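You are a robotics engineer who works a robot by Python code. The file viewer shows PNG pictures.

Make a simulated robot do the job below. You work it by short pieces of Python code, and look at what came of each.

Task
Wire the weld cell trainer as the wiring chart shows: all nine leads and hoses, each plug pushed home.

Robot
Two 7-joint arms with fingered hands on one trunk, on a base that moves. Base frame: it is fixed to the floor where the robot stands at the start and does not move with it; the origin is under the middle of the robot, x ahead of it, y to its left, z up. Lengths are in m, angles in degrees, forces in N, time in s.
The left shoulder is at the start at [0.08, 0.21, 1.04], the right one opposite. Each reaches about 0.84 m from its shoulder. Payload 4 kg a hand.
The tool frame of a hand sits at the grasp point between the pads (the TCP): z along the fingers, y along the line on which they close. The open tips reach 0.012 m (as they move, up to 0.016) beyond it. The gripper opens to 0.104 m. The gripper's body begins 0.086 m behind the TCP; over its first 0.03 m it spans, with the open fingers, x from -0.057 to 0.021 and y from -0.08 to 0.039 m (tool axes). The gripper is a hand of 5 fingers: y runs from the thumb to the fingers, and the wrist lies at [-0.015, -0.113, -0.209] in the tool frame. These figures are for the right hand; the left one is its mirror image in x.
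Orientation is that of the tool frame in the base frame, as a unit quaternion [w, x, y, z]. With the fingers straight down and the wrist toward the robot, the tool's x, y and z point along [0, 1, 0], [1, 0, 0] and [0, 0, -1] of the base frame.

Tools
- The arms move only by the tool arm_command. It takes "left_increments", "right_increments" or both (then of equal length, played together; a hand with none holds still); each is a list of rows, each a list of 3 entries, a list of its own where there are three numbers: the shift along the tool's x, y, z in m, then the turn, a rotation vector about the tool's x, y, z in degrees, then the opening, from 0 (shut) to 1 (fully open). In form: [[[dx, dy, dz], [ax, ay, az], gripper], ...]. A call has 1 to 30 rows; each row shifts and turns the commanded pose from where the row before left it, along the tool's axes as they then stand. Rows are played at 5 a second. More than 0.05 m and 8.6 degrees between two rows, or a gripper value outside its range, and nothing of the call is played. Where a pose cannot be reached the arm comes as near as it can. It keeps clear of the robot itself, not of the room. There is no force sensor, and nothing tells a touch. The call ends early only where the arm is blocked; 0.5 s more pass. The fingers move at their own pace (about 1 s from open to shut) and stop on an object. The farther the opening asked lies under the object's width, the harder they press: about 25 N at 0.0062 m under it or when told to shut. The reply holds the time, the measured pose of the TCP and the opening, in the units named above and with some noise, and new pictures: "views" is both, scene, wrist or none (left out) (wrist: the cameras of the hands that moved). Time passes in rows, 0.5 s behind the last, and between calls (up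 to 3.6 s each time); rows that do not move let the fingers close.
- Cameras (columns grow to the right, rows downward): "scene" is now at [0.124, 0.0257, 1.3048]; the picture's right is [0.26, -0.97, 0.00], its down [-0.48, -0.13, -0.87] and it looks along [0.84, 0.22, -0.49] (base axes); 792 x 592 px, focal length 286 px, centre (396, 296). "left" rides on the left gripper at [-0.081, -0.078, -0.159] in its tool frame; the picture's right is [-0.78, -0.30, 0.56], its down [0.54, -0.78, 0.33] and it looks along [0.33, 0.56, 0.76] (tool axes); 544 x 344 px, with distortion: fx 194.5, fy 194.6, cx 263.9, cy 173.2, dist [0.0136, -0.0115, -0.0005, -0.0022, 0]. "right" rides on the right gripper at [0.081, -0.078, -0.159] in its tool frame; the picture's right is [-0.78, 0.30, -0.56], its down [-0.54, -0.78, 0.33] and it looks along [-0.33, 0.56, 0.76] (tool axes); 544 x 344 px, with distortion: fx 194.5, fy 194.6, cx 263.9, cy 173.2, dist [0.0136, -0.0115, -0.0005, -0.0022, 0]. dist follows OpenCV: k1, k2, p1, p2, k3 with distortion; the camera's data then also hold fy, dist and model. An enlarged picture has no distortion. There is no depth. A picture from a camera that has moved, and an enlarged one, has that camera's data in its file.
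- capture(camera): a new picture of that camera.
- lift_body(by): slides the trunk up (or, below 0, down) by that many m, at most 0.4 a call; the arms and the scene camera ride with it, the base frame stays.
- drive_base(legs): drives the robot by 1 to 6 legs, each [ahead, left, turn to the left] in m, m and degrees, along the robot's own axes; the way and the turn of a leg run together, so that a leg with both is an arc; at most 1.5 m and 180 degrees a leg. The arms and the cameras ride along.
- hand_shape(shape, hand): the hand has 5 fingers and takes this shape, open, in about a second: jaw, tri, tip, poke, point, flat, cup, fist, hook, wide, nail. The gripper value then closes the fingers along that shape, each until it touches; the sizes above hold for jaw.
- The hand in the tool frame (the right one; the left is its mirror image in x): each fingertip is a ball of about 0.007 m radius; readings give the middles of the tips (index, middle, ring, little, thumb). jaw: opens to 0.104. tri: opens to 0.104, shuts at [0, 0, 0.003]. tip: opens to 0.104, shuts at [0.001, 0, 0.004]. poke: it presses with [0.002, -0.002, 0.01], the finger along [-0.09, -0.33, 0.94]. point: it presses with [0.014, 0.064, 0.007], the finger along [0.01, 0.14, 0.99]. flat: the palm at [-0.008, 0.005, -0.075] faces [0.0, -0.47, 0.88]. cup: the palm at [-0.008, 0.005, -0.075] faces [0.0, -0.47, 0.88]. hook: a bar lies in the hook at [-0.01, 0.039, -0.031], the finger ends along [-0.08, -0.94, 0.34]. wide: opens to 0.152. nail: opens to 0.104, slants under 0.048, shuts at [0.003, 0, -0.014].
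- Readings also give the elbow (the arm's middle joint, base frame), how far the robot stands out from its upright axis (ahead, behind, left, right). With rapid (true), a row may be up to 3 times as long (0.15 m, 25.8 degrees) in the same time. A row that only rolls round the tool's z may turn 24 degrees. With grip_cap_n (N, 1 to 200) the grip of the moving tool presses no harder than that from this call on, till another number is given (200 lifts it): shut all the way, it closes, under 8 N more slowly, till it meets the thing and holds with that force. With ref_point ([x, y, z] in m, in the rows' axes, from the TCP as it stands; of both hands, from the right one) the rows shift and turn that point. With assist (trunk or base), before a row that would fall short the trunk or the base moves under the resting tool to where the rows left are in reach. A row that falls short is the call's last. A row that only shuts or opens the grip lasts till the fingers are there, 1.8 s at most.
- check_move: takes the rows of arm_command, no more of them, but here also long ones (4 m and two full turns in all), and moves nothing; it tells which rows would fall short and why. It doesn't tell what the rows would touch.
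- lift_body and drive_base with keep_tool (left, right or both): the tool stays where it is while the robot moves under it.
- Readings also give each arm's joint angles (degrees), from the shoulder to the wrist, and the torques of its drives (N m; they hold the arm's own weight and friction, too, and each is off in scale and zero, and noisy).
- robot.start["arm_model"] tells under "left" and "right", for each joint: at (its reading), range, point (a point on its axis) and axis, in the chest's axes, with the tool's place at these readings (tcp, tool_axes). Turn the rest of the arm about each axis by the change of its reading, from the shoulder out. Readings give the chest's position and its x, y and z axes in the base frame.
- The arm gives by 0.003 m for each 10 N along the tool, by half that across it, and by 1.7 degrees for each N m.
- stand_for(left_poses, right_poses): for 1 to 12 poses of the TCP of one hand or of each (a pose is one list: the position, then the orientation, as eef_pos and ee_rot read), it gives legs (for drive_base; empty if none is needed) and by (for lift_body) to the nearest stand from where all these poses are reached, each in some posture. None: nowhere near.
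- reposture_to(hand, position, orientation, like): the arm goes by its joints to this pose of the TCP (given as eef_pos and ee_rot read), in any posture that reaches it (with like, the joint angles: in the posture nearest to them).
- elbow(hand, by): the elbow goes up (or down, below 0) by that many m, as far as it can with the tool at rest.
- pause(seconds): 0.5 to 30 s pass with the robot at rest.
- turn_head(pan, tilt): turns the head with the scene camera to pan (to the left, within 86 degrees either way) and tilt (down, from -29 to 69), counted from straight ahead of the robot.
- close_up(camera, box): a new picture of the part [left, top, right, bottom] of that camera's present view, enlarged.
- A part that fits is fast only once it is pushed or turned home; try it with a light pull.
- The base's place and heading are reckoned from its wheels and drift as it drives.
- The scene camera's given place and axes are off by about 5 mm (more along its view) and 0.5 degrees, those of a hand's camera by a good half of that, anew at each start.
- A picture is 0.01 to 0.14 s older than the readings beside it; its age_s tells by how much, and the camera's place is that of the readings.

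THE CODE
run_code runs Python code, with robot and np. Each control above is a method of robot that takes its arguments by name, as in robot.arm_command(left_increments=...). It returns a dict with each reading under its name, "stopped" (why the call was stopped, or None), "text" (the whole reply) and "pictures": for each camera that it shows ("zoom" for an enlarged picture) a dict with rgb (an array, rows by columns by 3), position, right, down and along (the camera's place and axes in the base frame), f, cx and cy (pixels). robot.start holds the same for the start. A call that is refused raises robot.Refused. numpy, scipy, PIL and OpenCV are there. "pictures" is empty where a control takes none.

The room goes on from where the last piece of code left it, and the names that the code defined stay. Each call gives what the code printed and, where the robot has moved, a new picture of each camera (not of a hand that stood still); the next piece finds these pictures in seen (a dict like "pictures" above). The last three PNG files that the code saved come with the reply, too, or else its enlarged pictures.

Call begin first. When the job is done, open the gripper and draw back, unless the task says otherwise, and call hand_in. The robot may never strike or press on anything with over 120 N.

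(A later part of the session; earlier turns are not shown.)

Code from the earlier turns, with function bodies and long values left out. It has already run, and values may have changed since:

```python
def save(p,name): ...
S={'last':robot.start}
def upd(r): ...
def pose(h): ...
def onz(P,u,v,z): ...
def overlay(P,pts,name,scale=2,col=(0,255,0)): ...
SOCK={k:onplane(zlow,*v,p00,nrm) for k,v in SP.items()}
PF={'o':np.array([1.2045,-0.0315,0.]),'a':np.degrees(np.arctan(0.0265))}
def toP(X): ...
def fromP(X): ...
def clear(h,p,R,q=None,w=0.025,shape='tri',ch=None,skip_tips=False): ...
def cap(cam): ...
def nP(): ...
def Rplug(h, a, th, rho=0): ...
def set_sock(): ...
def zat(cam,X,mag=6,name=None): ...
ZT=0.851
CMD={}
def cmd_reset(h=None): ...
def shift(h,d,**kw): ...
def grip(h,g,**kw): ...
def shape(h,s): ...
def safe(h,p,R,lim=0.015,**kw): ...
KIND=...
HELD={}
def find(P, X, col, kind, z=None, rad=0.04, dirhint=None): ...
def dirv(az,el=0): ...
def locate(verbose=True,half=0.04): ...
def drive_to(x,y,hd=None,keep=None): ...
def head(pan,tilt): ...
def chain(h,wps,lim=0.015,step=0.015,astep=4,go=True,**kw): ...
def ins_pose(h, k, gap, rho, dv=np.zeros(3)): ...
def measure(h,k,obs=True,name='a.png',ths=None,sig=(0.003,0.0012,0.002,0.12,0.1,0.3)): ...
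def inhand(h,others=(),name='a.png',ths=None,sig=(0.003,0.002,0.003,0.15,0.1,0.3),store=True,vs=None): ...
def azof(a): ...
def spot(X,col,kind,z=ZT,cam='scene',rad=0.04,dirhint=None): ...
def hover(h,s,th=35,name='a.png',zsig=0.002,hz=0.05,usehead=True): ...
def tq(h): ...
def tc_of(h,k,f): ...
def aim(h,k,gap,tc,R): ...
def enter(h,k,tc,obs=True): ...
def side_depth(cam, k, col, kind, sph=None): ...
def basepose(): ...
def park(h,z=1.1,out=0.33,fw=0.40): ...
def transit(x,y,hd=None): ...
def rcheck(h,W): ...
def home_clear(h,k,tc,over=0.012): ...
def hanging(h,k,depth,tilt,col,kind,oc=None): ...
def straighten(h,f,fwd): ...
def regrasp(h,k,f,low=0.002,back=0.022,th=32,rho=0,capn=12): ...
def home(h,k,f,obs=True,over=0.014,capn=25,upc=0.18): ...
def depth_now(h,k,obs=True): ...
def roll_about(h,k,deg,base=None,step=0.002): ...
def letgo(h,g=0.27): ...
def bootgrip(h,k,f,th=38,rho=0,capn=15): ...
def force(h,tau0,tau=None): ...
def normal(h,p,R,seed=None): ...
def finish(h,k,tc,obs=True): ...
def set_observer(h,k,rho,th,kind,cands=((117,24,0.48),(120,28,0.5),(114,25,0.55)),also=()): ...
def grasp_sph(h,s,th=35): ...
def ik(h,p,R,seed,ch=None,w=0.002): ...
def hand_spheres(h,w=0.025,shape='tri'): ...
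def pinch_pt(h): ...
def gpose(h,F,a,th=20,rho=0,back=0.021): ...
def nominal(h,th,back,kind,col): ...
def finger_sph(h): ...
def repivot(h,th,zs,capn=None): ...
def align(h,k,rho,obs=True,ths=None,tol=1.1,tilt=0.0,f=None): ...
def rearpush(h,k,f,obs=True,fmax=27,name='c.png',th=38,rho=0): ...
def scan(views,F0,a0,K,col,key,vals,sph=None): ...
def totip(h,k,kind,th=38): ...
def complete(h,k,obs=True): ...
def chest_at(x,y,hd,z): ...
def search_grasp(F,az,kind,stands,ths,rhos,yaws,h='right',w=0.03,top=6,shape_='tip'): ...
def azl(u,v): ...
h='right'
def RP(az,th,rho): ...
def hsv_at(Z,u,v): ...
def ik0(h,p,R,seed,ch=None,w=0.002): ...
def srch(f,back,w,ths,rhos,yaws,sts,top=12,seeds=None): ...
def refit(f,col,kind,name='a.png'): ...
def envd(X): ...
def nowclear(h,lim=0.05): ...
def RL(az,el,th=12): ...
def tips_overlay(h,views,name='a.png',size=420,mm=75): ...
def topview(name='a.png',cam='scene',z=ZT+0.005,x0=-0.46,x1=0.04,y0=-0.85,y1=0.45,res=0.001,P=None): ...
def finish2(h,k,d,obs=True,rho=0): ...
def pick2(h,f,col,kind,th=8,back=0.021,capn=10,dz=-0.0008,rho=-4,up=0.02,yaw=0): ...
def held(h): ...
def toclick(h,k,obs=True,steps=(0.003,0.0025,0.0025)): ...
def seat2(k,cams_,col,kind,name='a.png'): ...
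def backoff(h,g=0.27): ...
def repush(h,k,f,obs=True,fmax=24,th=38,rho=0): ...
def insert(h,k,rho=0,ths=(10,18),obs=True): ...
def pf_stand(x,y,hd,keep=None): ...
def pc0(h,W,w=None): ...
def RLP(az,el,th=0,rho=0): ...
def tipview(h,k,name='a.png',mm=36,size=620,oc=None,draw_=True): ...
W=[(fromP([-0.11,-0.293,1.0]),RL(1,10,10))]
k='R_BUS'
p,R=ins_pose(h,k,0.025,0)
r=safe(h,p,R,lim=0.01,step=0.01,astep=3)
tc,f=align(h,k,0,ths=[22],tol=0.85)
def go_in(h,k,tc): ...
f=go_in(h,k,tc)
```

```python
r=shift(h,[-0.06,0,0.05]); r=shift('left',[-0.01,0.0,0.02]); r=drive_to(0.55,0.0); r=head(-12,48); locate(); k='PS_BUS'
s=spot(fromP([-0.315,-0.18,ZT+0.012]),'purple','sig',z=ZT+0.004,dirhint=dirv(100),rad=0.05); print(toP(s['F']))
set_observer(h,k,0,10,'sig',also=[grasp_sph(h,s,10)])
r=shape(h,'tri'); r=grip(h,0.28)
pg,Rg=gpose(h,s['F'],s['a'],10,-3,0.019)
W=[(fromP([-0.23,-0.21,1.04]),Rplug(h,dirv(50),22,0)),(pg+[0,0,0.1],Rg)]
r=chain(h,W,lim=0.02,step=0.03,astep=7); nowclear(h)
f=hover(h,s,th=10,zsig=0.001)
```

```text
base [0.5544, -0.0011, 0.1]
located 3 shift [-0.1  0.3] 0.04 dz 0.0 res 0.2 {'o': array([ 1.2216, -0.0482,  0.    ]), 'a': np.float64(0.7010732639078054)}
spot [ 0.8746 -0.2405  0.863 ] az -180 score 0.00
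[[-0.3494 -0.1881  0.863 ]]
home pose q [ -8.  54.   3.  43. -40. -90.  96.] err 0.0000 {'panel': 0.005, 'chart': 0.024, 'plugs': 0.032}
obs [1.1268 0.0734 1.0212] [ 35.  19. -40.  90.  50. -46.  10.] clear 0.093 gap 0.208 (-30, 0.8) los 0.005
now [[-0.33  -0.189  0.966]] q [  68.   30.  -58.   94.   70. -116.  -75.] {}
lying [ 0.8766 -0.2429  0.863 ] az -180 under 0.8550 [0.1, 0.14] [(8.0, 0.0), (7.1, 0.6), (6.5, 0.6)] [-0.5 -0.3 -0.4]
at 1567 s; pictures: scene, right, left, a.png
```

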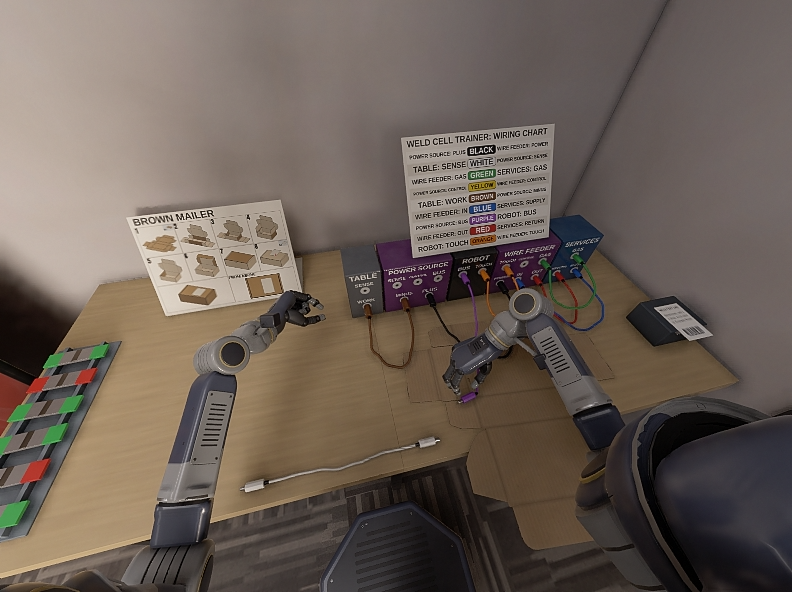

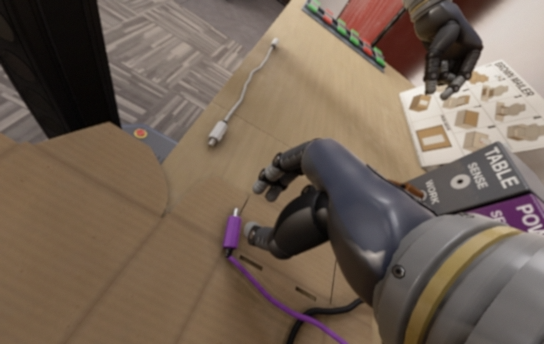

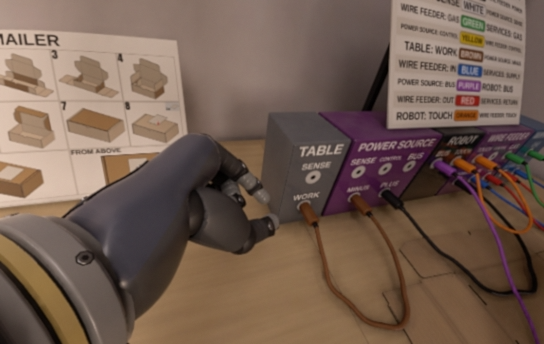

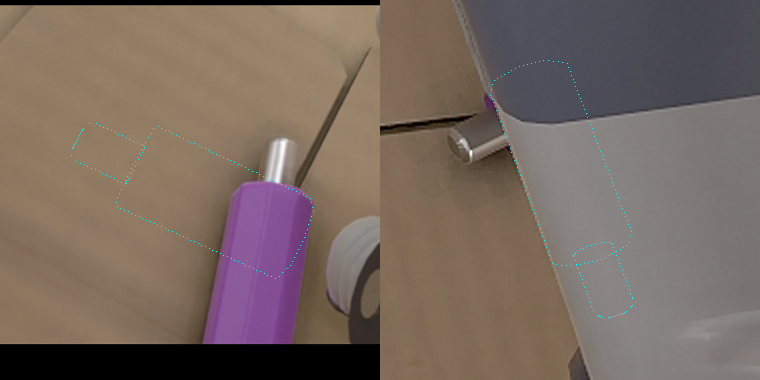

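```python
_spot=spot
def spot(X,col,kind,z=ZT,cam='scene',rad=0.04,dirhint=None):
    zA=zat(cam,X,6 if cam=='scene' else 3); F,a,sc=find(zA,X,col,kind,z=z,rad=rad,dirhint=dirhint)
    print('spot',F,'az %.0f'%azof(a),'score %.2f'%sc)
    if sc<0.35: save(zA,'a.png'); raise Exception('plug not found')
    return dict(F=F,a=a,view=zA,col=col,kind=kind,z=z)
s=spot(onz(cap('scene'),466,398,ZT+0.012).ravel(),'purple','sig',z=ZT+0.004,dirhint=dirv(105),rad=0.04); print(toP(s['F']))
r=shift(h,[0,0,0.03]); f=hover(h,s,th=10,zsig=0.001); nowclear(h)
```

```text
spot [ 0.9046 -0.2358  0.863 ] az 100 score 0.91
[[-0.3193 -0.1837  0.863 ]]
lying [ 0.9035 -0.2364  0.8615] az 103 under 0.8535 [0.62, 0.6] [(116.2, 0.0), (116.1, 0.2), (116.1, 0.2)] [0.6 0.5 0.4]
now [[-0.312 -0.223  0.916]] q [ 96. -16. -47. 113.  28. -90. -56.] {}
at 1571 s; pictures: scene, right, a.png
```

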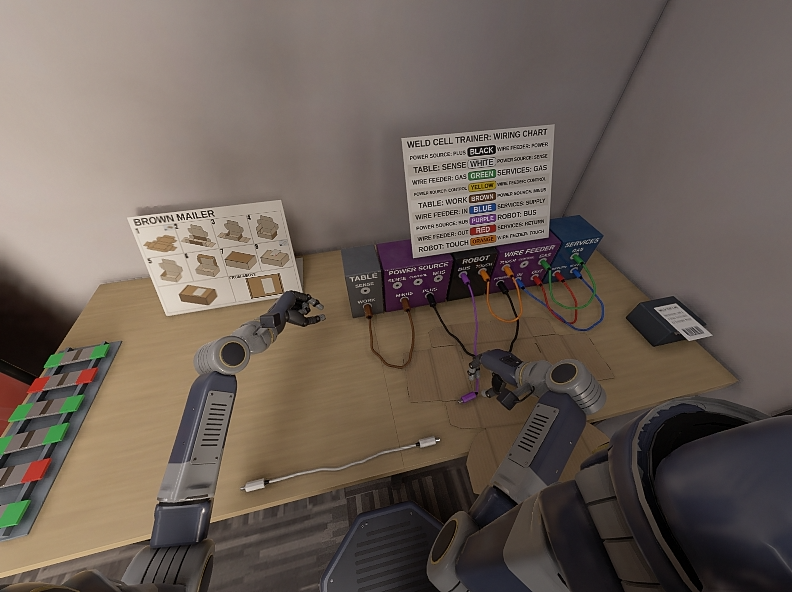

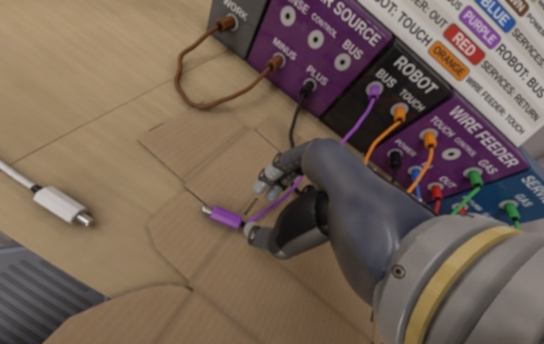

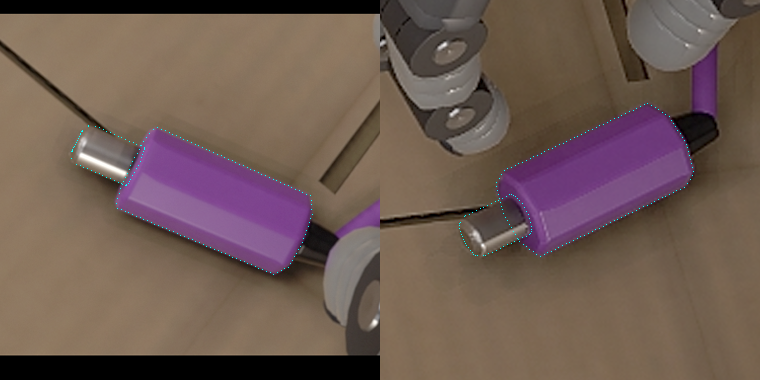

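```python
r=shift(h,[0,0,0.1]); p,R=CMD[h][:2]; r=normal(h,p+[0.01,0,0.01],R,seed=[15,-10,0,125,25,-80,-20]); nowclear(h)
f=hover(h,s,th=10,zsig=0.001,name=None); f['F'][2]=0.8627
r=pick2(h,f,'purple','sig',th=10,back=0.021,dz=-0.001); held(h)
W=[(fromP([-0.285,-0.19,0.925]),Rplug(h,dirv(80),10,-2)),(fromP([-0.225,-0.185,0.965]),Rplug(h,dirv(45),11,0)),(fromP([-0.165,-0.2,0.985]),Rplug(h,dirv(16,3),12,0)),(fromP([-0.115,-0.213,0.985]),Rplug(h,dirv(2,3),12,0))]
rcheck(h,W); r=chain(h,W,lim=0.015,step=0.015,astep=5); held(h); nowclear(h); print(r['right_grip_width'])
f=inhand(h,['left'],ths=[5,12,20],name='b.png')
```

```text
wanted [  26.    5.   12.  125.   35. -104.  -28.] got [29.8, 5.2, 8.3, 125.1, 35.4, -104.1, -28.3]
now [[-0.304 -0.224  1.027]] q [  30.    5.    8.  125.   35. -104.  -28.] {}
lying [ 0.9031 -0.235   0.8622] az 103 under 0.8542 [0.64, 0.6] [(118.3, 0.0), (118.2, 0.5), (118.2, 0.4)] [ 0.6 -0.5  0.7]
at grasp [ 1.2  0.8 -0.1] z 0.8626 F [ 1.1 -0.2 -2.7]
width 0.0111
width 0.0097
every row is in reach
now [[-0.117 -0.212  0.986]] q [   3.   32.  -17.   82.  -31. -104.   95.] {}
0.0097
in hand theta 10.5 yaw -4.2 vs pinch (fwd,side,up) [21.3  0.1 -0.8] tip moved [ 0.4 -5.   0.9] [0.56, 0.66] [(94.3, 0.0), (94.3, 0.0), (93.9, 0.5)]
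at 1588 s; pictures: scene, right, b.png
```

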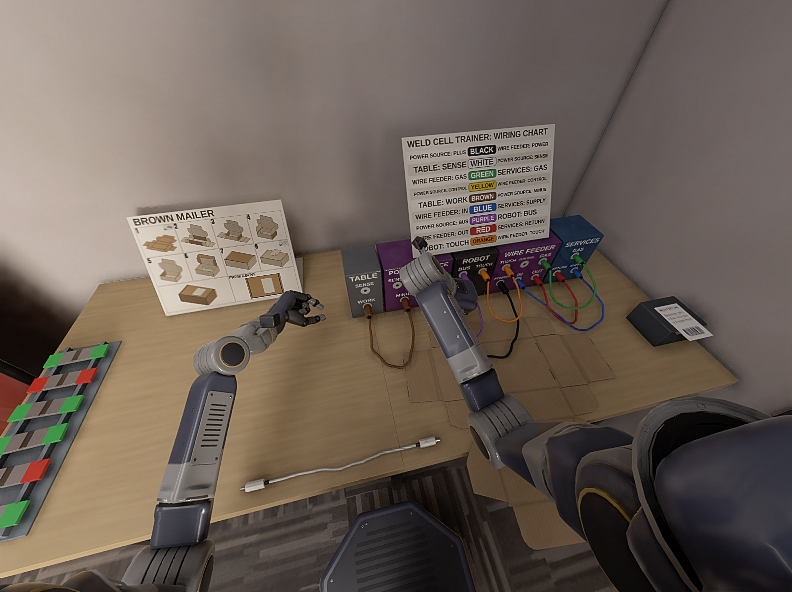

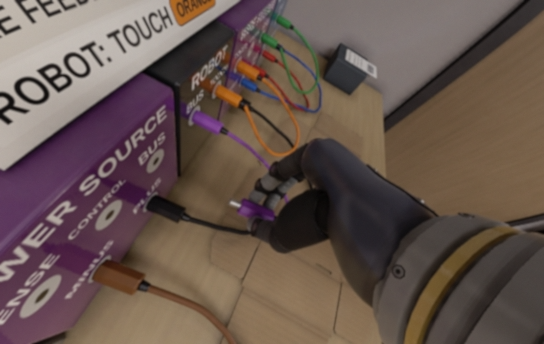

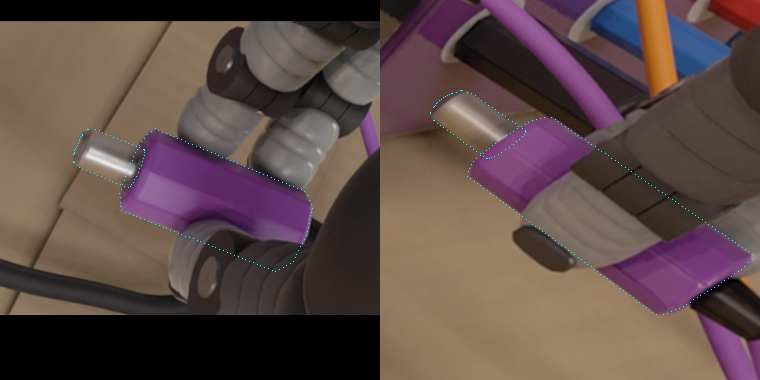

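```python
p,R=ins_pose(h,k,0.025,0); r=safe(h,p,R,lim=0.01,step=0.01,astep=3); held(h)
tc,f=align(h,k,0,ths=[11],tol=0.85); home_clear(h,k,tc,0); tipview(h,k,'b.png')
```

```text
in hand theta 10.2 yaw -4.6 vs pinch (fwd,side,up) [19.7 -0.8 -1.1] tip moved [-1.7 -1.  -0.1] [0.56, 0.57] [(86.5, 0.0), (86.4, 0.1), (86.4, 0.3)]
PS_BUS tip (in,left,up) mm [-25.6   1.7  -1.5] axis left 0.6 up 0.4 deg | rings 0 0 4 0.3 bias [0. 0. 0.] landing [ 0.9  0.4 -1.1] w 0.0097
in hand theta 10.0 yaw -4.3 vs pinch (fwd,side,up) [19.8 -1.4 -1.5] tip moved [ 0.  -0.4  0.3] [0.6, 0.51] [(84.4, 0.0), (84.4, 0.2), (84.3, 0.5)]
PS_BUS tip (in,left,up) mm [-12.6   1.3  -0.6] axis left -0.1 up 0.2 deg | rings 0 0 4 0.3 bias [0. 0. 0.] landing [-1.2  0.7 -0.6] w 0.0097
in hand theta 10.2 yaw -3.8 vs pinch (fwd,side,up) [20.5  0.7 -2.4] tip moved [0.7 2.3 1.2] [0.44, 0.49] [(69.6, 0.0), (69.6, 0.1), (69.5, 0.0)]
PS_BUS tip (in,left,up) mm [-3.3 -0.9 -0.4] axis left -0.5 up -0.1 deg | rings 0 0 4 0.3 bias [0. 0. 0.] landing [0.1 1.4 0.4] w 0.0097
at home: q [ -2.  55. -13.  41. -28. -95. 104.] err 0.0000 {'chart': 0.021, 'plugs': 0.024, 'panel(body)': 0.017}
at 1592 s; pictures: scene, right, a.png, b.png
```

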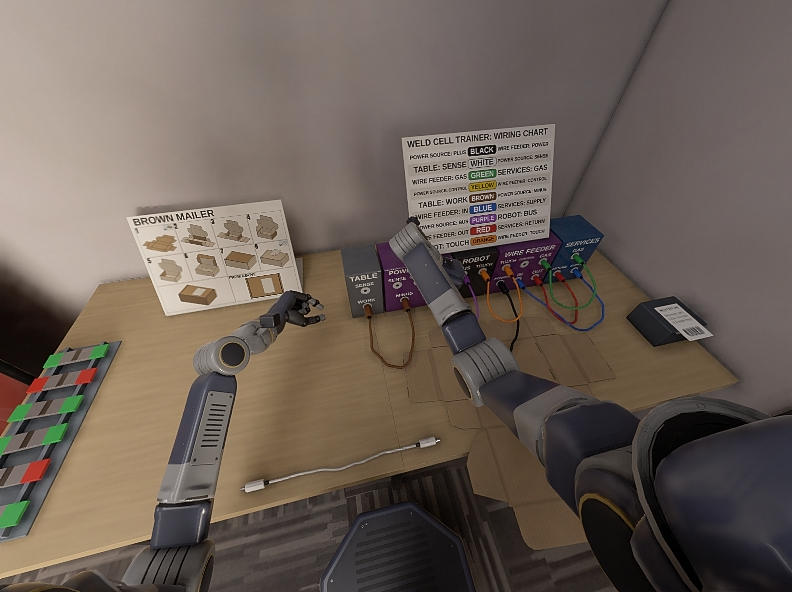

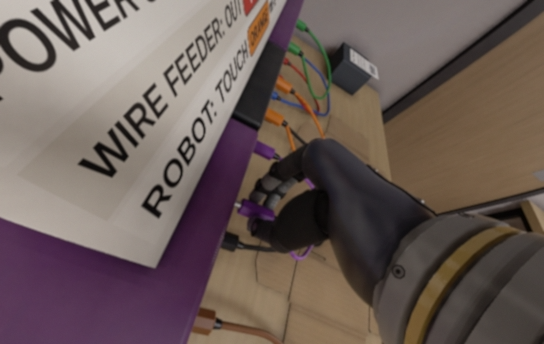

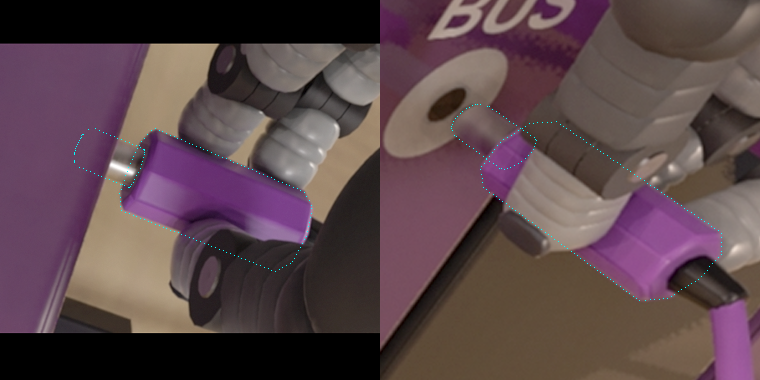

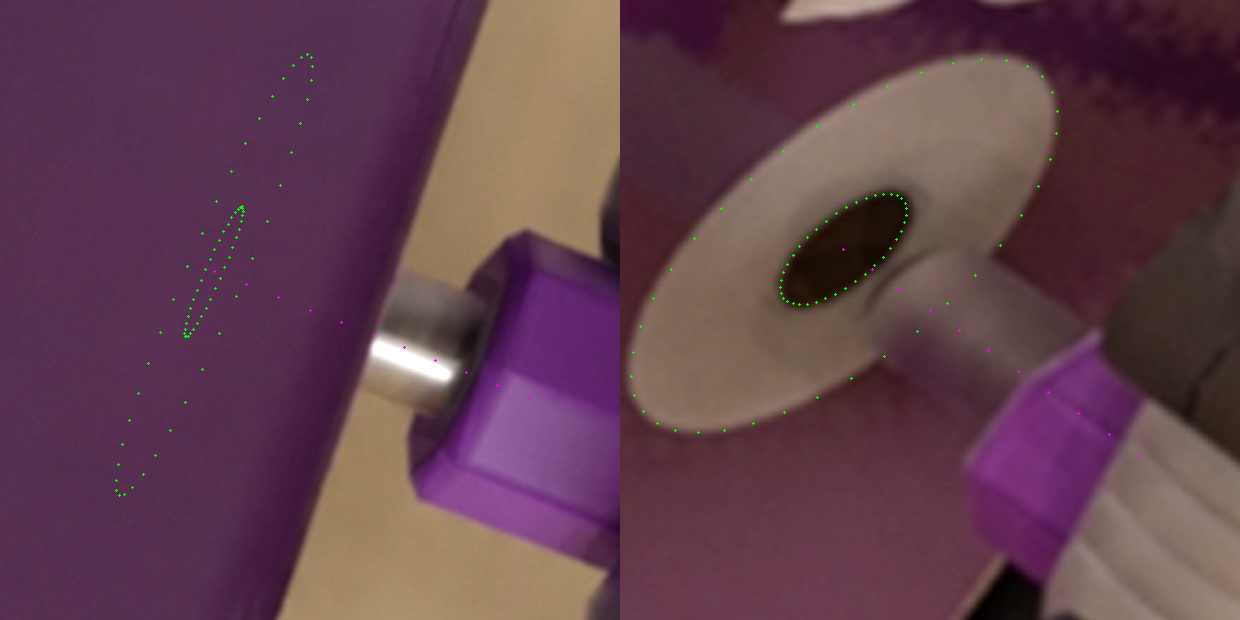

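```python
f=go_in(h,k,tc)
```

```text
in hand theta 12.7 yaw -1.8 vs pinch (fwd,side,up) [17.5 -0.9 -1. ] tip moved [-3.4 -0.7  0.1] [0.25, 0.37] [(40.9, 0.0), (40.9, 0.3), (40.9, 0.1)]
PS_BUS tip (in,left,up) mm [ 3.4 -1.7 -1.5] axis left -2.8 up -2.5 deg | rings 0 0 3 0.3 bias [0. 0. 0.] landing [-0.3 -1.2 -0.5] w 0.0095
in hand theta 11.5 yaw -4.0 vs pinch (fwd,side,up) [18.6 -1.6 -0.2] tip moved [ 0.9 -1.8 -1.8] [0.23, 0.36] [(38.5, 0.0), (38.4, 0.2), (38.4, 0.0)]
PS_BUS tip (in,left,up) mm [ 5.6 -0.3 -0.7] axis left -0.6 up -1.4 deg | rings 0 0 3 0.3 bias [0. 0. 0.] landing [-2.  -0.8 -1.3] w 0.0095
at 1594 s; pictures: scene, right, b.png, a.png
```

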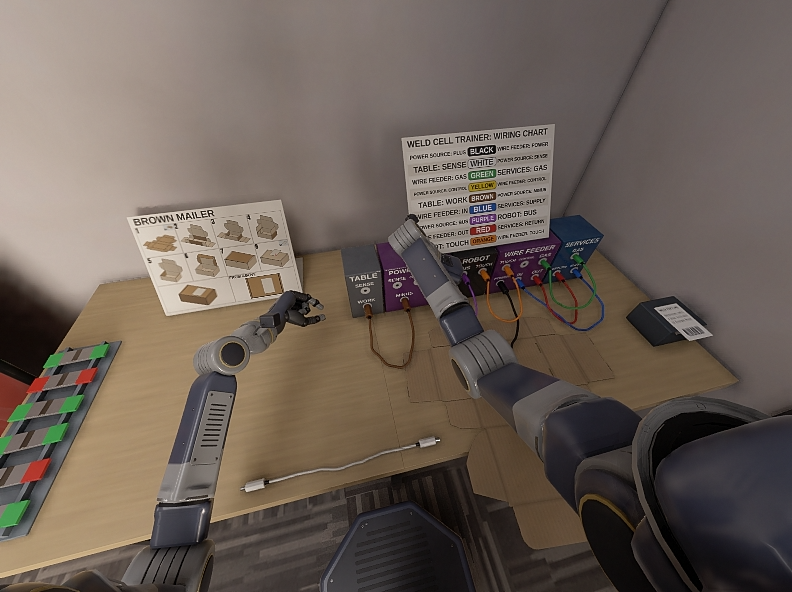

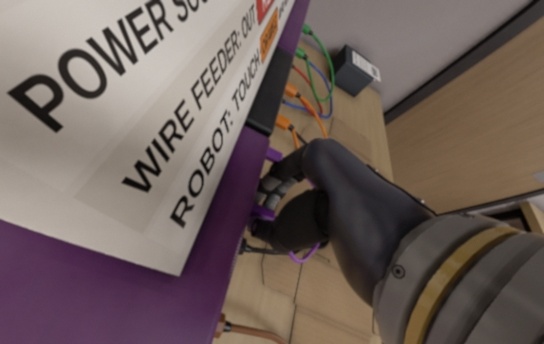

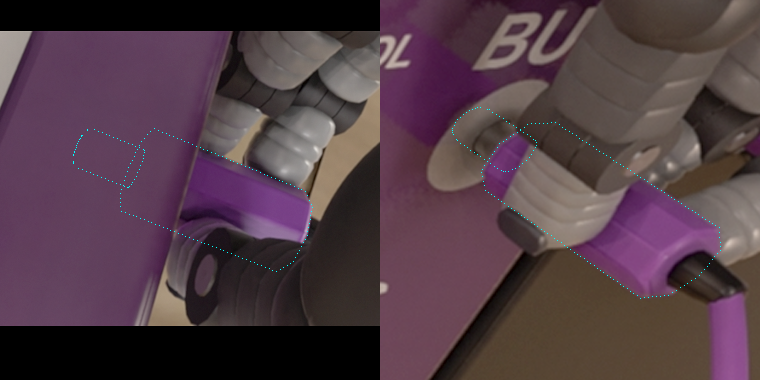

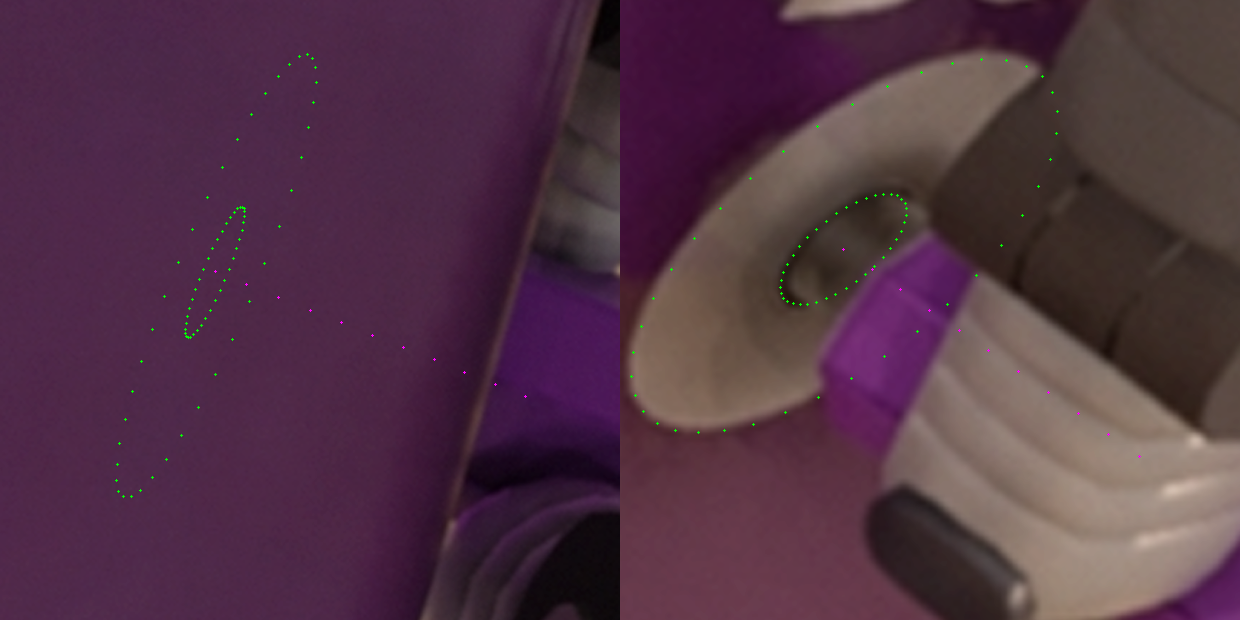

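```python
finish2(h,k,-6.5)
```

```text
tip [ 6.2 -0.4 -1.1] axis [-1.5  0.3] [0.56, 0.49] [(98.5, 0.0), (98.4, 0.1), (98.3, 0.2)] bias [ 1.2  0.5 -0.5]
landed [ 0.2 -1.1 -0.7]
w 0.0002
  shoulder -1.9 [0.45] F [14.2  1.  -0.8] [-7.9 -3.   0.5] 0.0002
  shoulder -0.8 [0.47] F [13.   3.6 -2.4] [-7.5 -4.6  0.7] 0.0002
  shoulder -0.4 [0.44] F [23.3  3.3 -2.3] [-12.1  -5.6   0.4] 0.0002
  relaxed lag [3.  0.8 1.2]
PS_BUS shoulder (in,left,up) mm [-0.8  0.4 -0.1] [0.49, 0.45] [(85.6, 0.0), (85.5, 0.0), (84.8, 0.1)]
at 1618 s; pictures: scene, right, a.png, c.png, b.png
```

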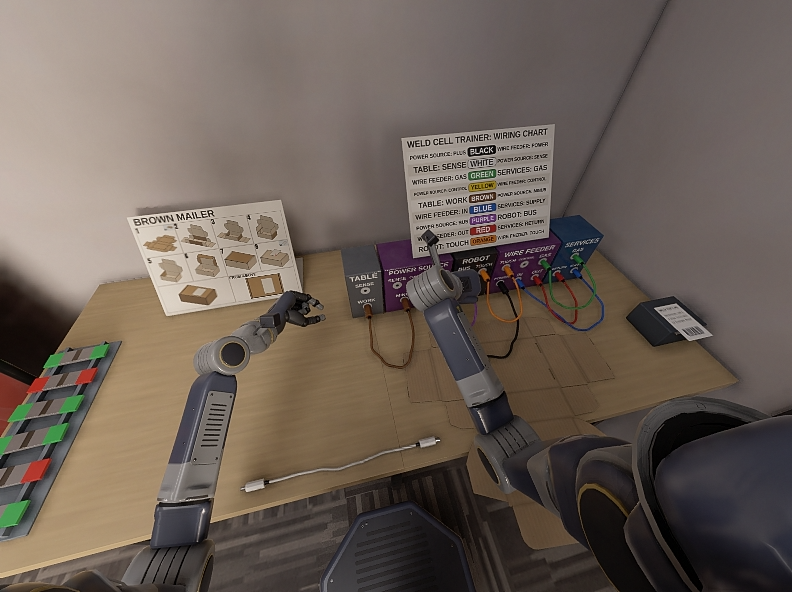

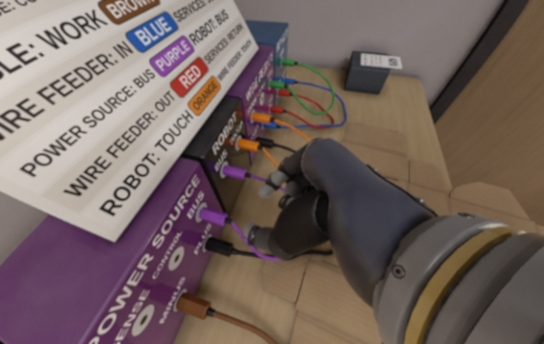

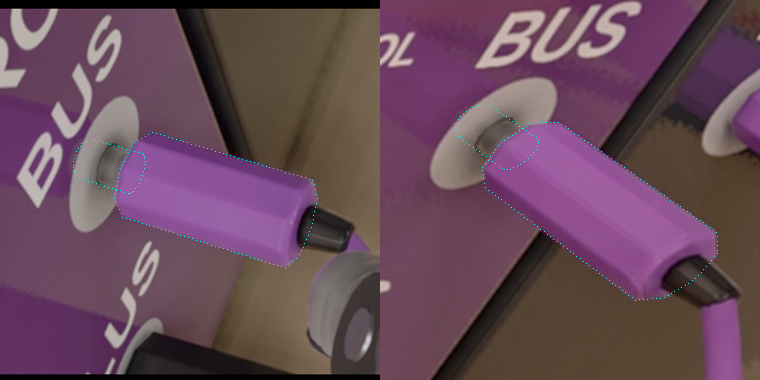

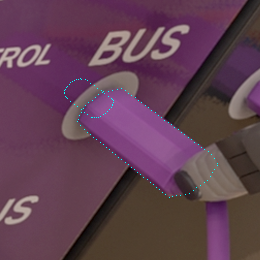

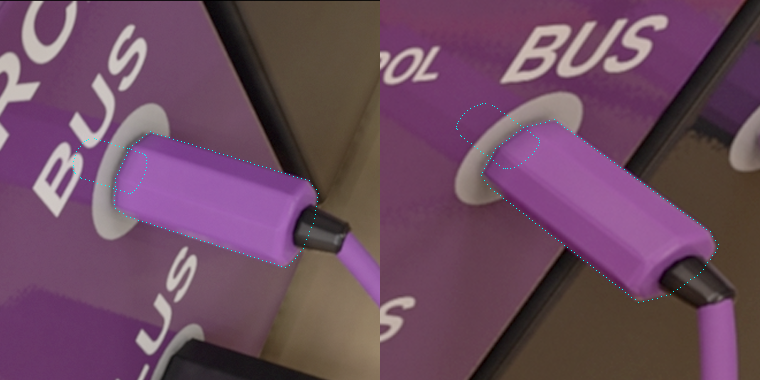

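```python
fs=[seat2(k,['right','left'],'purple','sig') for i in range(2)]; f2=seat2('R_BUS',['right','left'],'purple','sig',None)
if np.mean([(f['F']-SOCK[k])@nP() for f in fs])<-0.00055:
    repush(h,k,fs[0]); f1=seat2(k,['right','left'],'purple','sig')
```

```text
PS_BUS shoulder (in,left,up) mm [-0.6  0.2 -0.4] axis left,up [-0.8  1.6] [0.49, 0.45] (87.3, 0.0)
PS_BUS shoulder (in,left,up) mm [-0.5  0.2 -0.3] axis left,up [-0.7  1.7] [0.49, 0.45] (87.0, 0.0)
R_BUS shoulder (in,left,up) mm [-0.3 -0.2 -0.5] axis left,up [-1.1 -0.7] [0.49, 0.45] (88.7, 0.0)
landed [ 0.7 -0.6 -0.7]
w 0.0021
  shoulder -0.4 [0.46] F [8.5 0.5 1.2] [-4.2 -0.5  0. ] 0.0017
  shoulder -0.5 [0.45] F [15.4  1.8  0.7] [-6.2 -2.9 -2.4] 0.0023
  shoulder -0.6 [0.44] F [22.4  1.4  2.1] [-10.2  -3.   -1.7] 0.0024
  relaxed lag [2.1 0.4 0.1]
PS_BUS shoulder (in,left,up) mm [-0.2 -0.2 -0.4] axis left,up [-0.7 -0.6] [0.53, 0.47] (92.7, 0.0)
at 1631 s; pictures: scene, right, a.png
```

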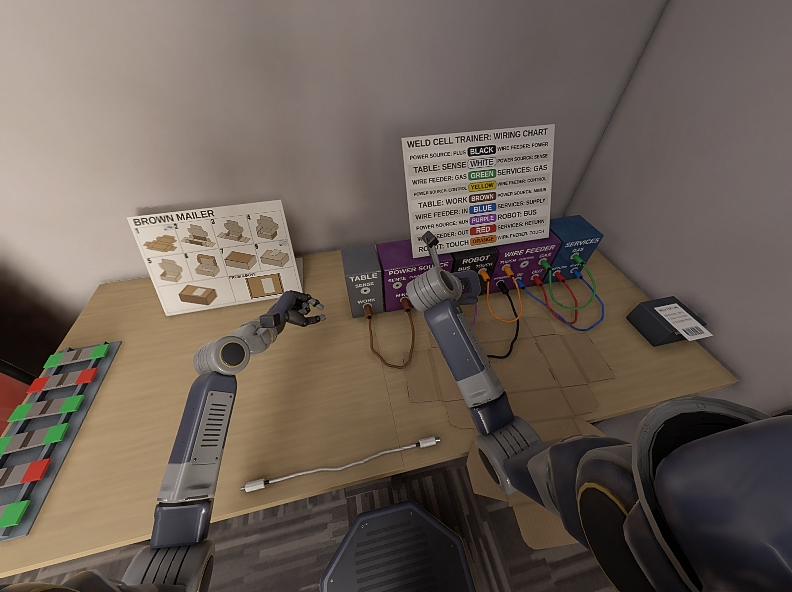

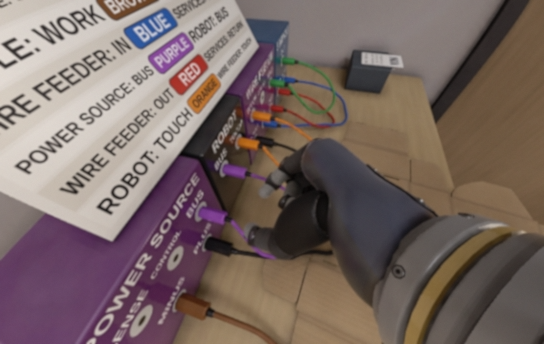

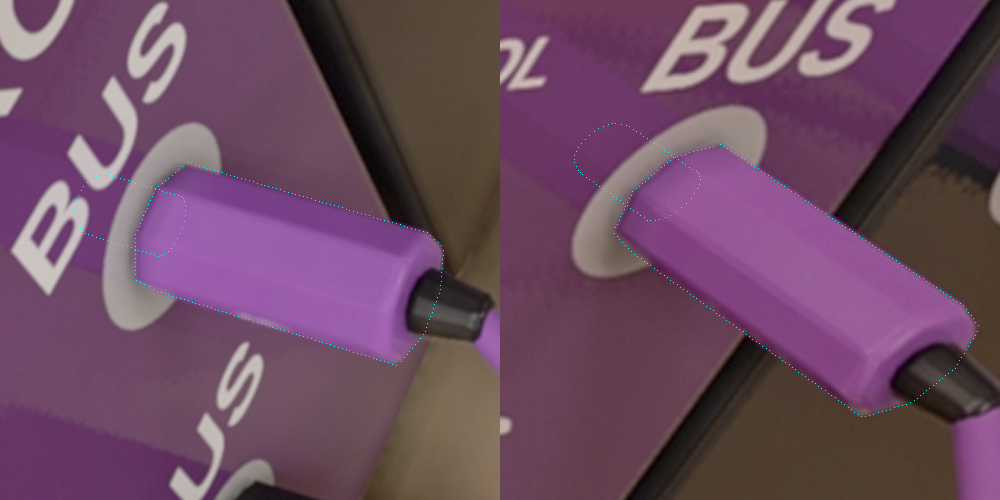

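```python
r=shift('left',[-0.04,0.06,0.10]); r=park('left',z=1.15,out=0.28)
r=shift('right',[-0.06,0,0.09]); r=park('right',z=1.17)
r=transit(0.5,0.28,0); r=head(-25,42); locate()
r=pf_stand(-0.495,0.32,33); r=head(-58,42)
r=chain(h,[(fromP([0.1,0.08,1.18]),RP(85,-8,5)),(fromP([0.2,-0.01,1.13]),RP(75,-18,6))],lim=0.025,step=0.03,astep=6); nowclear(h)
r=safe(h,fromP([0.21,-0.02,1.07]),RP(75,-18,7),lim=0.025)
fy=refit(dict(F=fromP([0.1743,-0.0703,0.859]),a=dirv(91)),'yellow','sig','b.png')
P=cap('right'); overlay(P,[fromP(x) for x in ([0.119,0.0457,ZT],[0.121,0.0468,1.036],[0.1486,-0.2027,ZT],[0.3358,0.2004,ZT])],'a.png',scale=3)
```

```text
base [0.4969, 0.281, -0.0]
located 4 shift [ 0.6 -1.6] -0.01 dz -0.2 res 0.3 {'o': array([ 1.2222, -0.0498,  0.    ]), 'a': np.float64(0.690114530714756)}
base [0.7172, 0.2724, 34.3]
now [[ 0.199 -0.011  1.13 ]] q [ 76.  67. -47.  73.  24. -95.  11.] {}
yellow [[ 0.1769 -0.0632  0.8593]] 90.6 [0.69] [(62.4, 0.0), (62.4, 0.1), (62.4, 0.1)]
at 1652 s; pictures: scene, right, left, b.png, a.png
```

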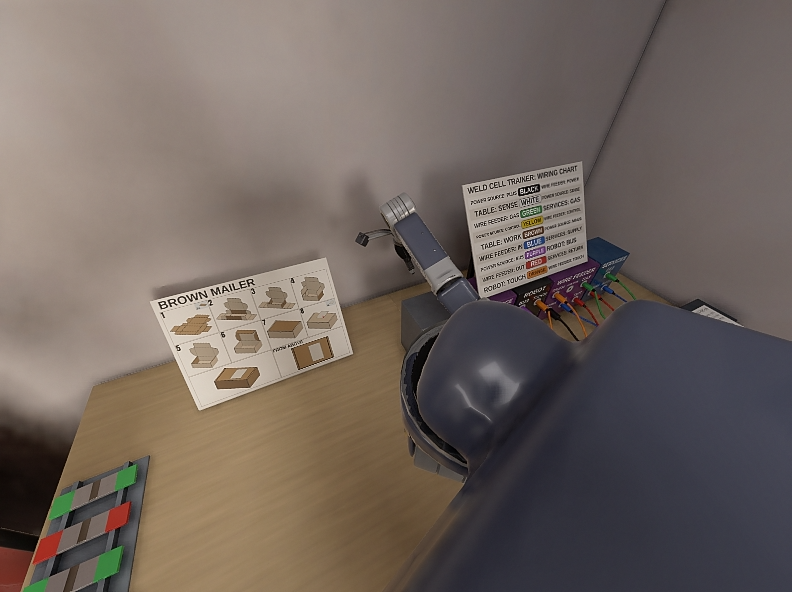

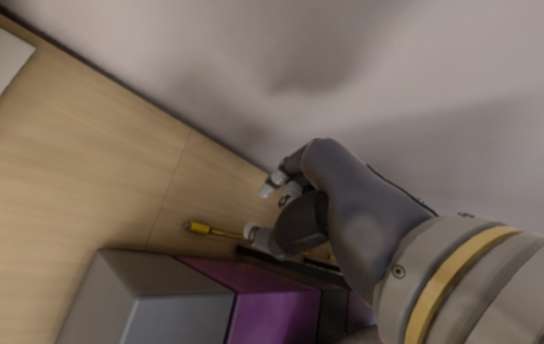

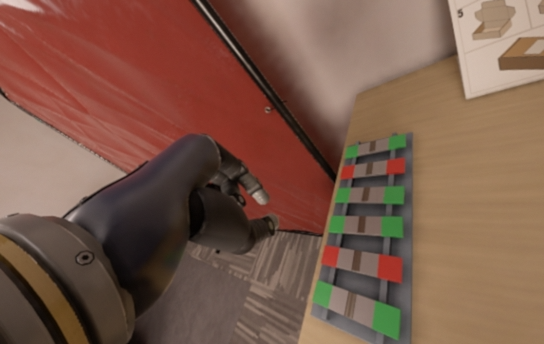

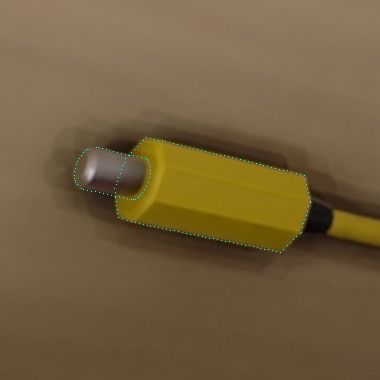

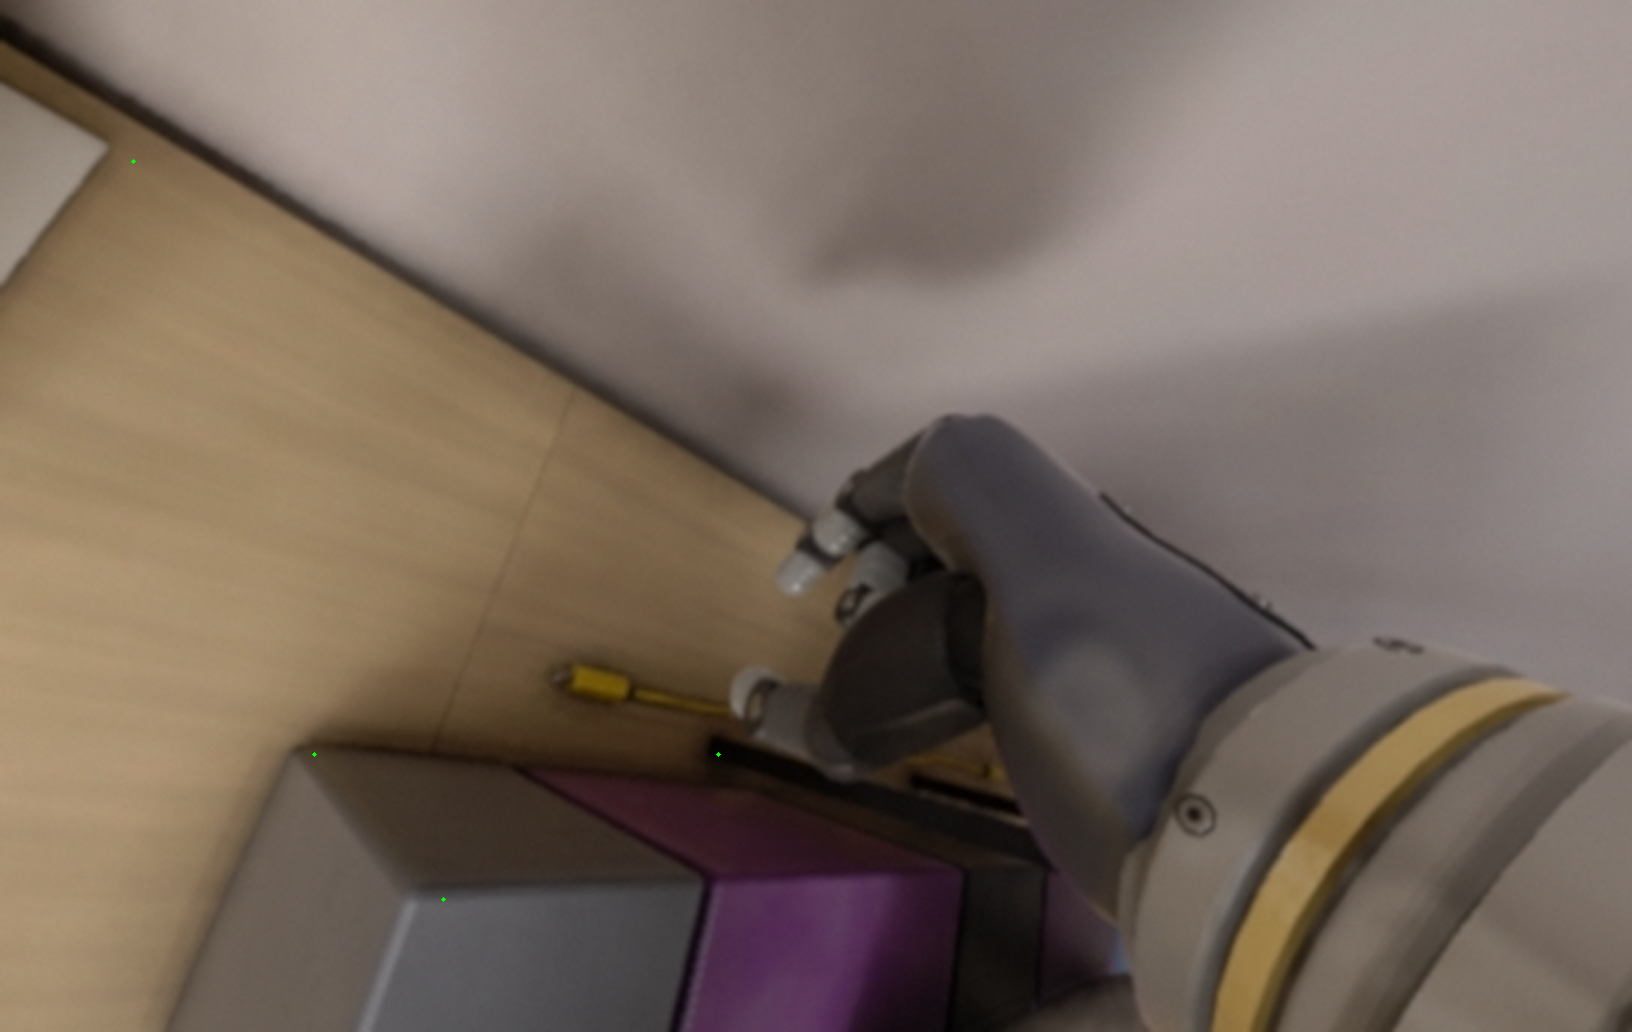

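```python
def anchor(f,X0,da=0.0):
    PF['a']+=da; d=np.ravel(f['F']-fromP(X0)); PF['o']=PF['o']+[d[0],d[1],0]; set_sock(); print('anchor',d[:2].round(4))
anchor(fy,[0.1743,-0.0703,0.859],0.4); print(toP(onz(P,297/3,747/3,ZT)),toP(onz(P,412/3,892/3,1.036)),toP(onz(P,108/3,147/3,ZT)))
r=pf_stand(-0.448,0.345,33,keep='right'); fy=refit(fy,'yellow','sig','b.png'); anchor(fy,[0.1743,-0.0703,0.859]); b,Rb=basepose(); print(toP(b),toP(b+Rb@[-0.065,-0.07,ZT])); nowclear(h)
r=upd(robot.elbow(hand=h,by=0.07)); cmd_reset(h); nowclear(h); print(r['right_elbow'])
q0=np.array(S['last'][h+'_joint angles']); out=[]
for th in (-35,-42,-48,-52):
  for rho in (0,3,6):
    for yw in (-20,-28,-35,-42):
      R=Rplug(h,dirv(azof(fy['a'])+yw),th,rho); p=fy['F']-0.015*fy['a']-R@[0,0,0.0035]+[0,0,0.002]; q,e,a=ik0(h,p,R,q0); c=clear(h,p,R,q,0.032,'tip'); tb=clear(h,p,R,None,0.032,'tip',skip_tips=True)['table']
      if e<0.001: out.append((min(v for k_,v in c.items() if k_!='table'),tb,th,rho,yw,q.round(0)))
for o in sorted(out,key=lambda o:-min(o[0],o[1]+0.005))[:14]: print(o)
print('regrasp'); out=[]
for X in ([0.26,-0.02],[0.275,-0.02],[0.265,0.03],[0.28,0.03],[0.265,0.07],[0.28,0.07],[0.25,0.1]):
  for az in (80,65,50):
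    for th in (0,6,10):
      for rho in (-2,2):
        R=RP(az,th,rho); p=fromP(X+[0.861])-R@[0,0,0.0035]; q,e,a=ik0(h,p,R,q0); c=clear(h,p,R,q,0.03,'tri')
        if e<0.001: out.append((min((v,k_) for k_,v in c.items() if k_!='table'),X,az,th,rho))
for o in sorted(out,key=lambda o:-o[0][0])[:25]: print(o)
```

```text
anchor [0.0021 0.0059]
[[0.1191 0.046  0.851 ]] [[0.1206 0.0478 1.036 ]] [[0.3348 0.1998 0.851 ]]
base [0.7728, 0.2893, 33.7]
yellow [[ 0.1728 -0.0708  0.8593]] 90.3 [0.68] [(60.8, 0.0), (60.7, 0.1), (60.7, 0.1)]
anchor [-0.0015 -0.0005]
[[-0.4435  0.3422  0.    ]] [[-0.4605  0.2483  0.851 ]]
now [[ 0.208 -0.024  1.07 ]] q [ 84.  57. -50.  81.  21. -91.   8.] {}
now [[ 0.208 -0.024  1.07 ]] q [ 93.  70. -72.  81.  39. -83.  21.] {}
[1.0824, -0.0904, 1.2124]
(0.003, 0.015, -52, 0, -42, array([ 65.,  56., -93.,  33.,  10., -80.,  54.]))
(0.002, 0.013, -52, 3, -42, array([ 64.,  57., -92.,  32.,  12., -79.,  50.]))
(0.001, 0.011, -52, 6, -42, array([ 64.,  57., -91.,  30.,  15., -78.,  47.]))
(-0.002, 0.013, -48, 6, -42, array([ 67.,  57., -90.,  35.,  15., -78.,  47.]))
(-0.003, 0.017, -48, 0, -42, array([ 69.,  56., -92.,  38.,   9., -79.,  54.]))
(-0.003, 0.015, -48, 3, -42, array([ 68.,  57., -91.,  37.,  12., -79.,  51.]))
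(-0.004, 0.016, -42, 6, -42, array([ 73.,  57., -88.,  41.,  15., -77.,  48.]))
(-0.004, 0.015, -52, 0, -35, array([ 72.,  55., -96.,  43.,   5., -78.,  52.]))
(-0.004, 0.013, -52, 3, -35, array([ 71.,  55., -95.,  42.,   8., -78.,  48.]))
(-0.004, 0.011, -52, 6, -35, array([ 70.,  56., -94.,  40.,  10., -77.,  45.]))
(-0.006, 0.013, -48, 6, -35, array([ 73.,  56., -93.,  44.,  11., -76.,  45.]))
(-0.007, 0.02, -35, 6, -42, array([ 78.,  56., -86.,  47.,  15., -75.,  48.]))
(-0.007, 0.018, -42, 3, -42, array([ 74.,  56., -90.,  43.,  12., -77.,  51.]))
(-0.007, 0.015, -48, 3, -35, array([ 74.,  55., -94.,  45.,   8., -77.,  49.]))
regrasp
((0.018, 'panel'), [0.28, 0.03], 50, 0, 2)
((0.015, 'panel'), [0.265, 0.03], 50, 0, 2)
((0.014, 'panel'), [0.28, 0.03], 50, 0, -2)
((0.012, 'panel'), [0.25, 0.1], 80, 0, 2)
((0.011, 'panel'), [0.265, 0.03], 50, 0, -2)
((0.01, 'panel'), [0.275, -0.02], 50, 0, 2)
((0.01, 'panel'), [0.28, 0.07], 80, 0, 2)
((0.01, 'sign'), [0.25, 0.1], 65, 0, -2)
((0.01, 'panel'), [0.25, 0.1], 65, 6, 2)
((0.009, 'panel'), [0.275, -0.02], 80, 0, 2)
((0.009, 'panel'), [0.275, -0.02], 65, 0, 2)
((0.009, 'panel'), [0.265, 0.07], 80, 0, 2)
((0.009, 'panel'), [0.25, 0.1], 65, 6, -2)
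((0.008, 'panel'), [0.28, 0.03], 80, 0, 2)
((0.008, 'panel'), [0.28, 0.03], 65, 0, 2)
((0.008, 'panel'), [0.265, 0.07], 65, 6, 2)
((0.008, 'panel'), [0.25, 0.1], 80, 0, -2)
((0.007, 'panel'), [0.26, -0.02], 65, 0, 2)
((0.007, 'panel'), [0.26, -0.02], 50, 0, 2)
((0.007, 'panel'), [0.265, 0.03], 80, 0, 2)
((0.007, 'panel'), [0.265, 0.03], 65, 0, 2)
((0.007, 'panel'), [0.28, 0.03], 50, 6, 2)
((0.007, 'panel'), [0.265, 0.07], 50, 10, 2)
((0.007, 'sign'), [0.28, 0.07], 65, 6, 2)
((0.007, 'sign'), [0.25, 0.1], 50, 10, -2)
at 1656 s; pictures: scene, left, b.png
```

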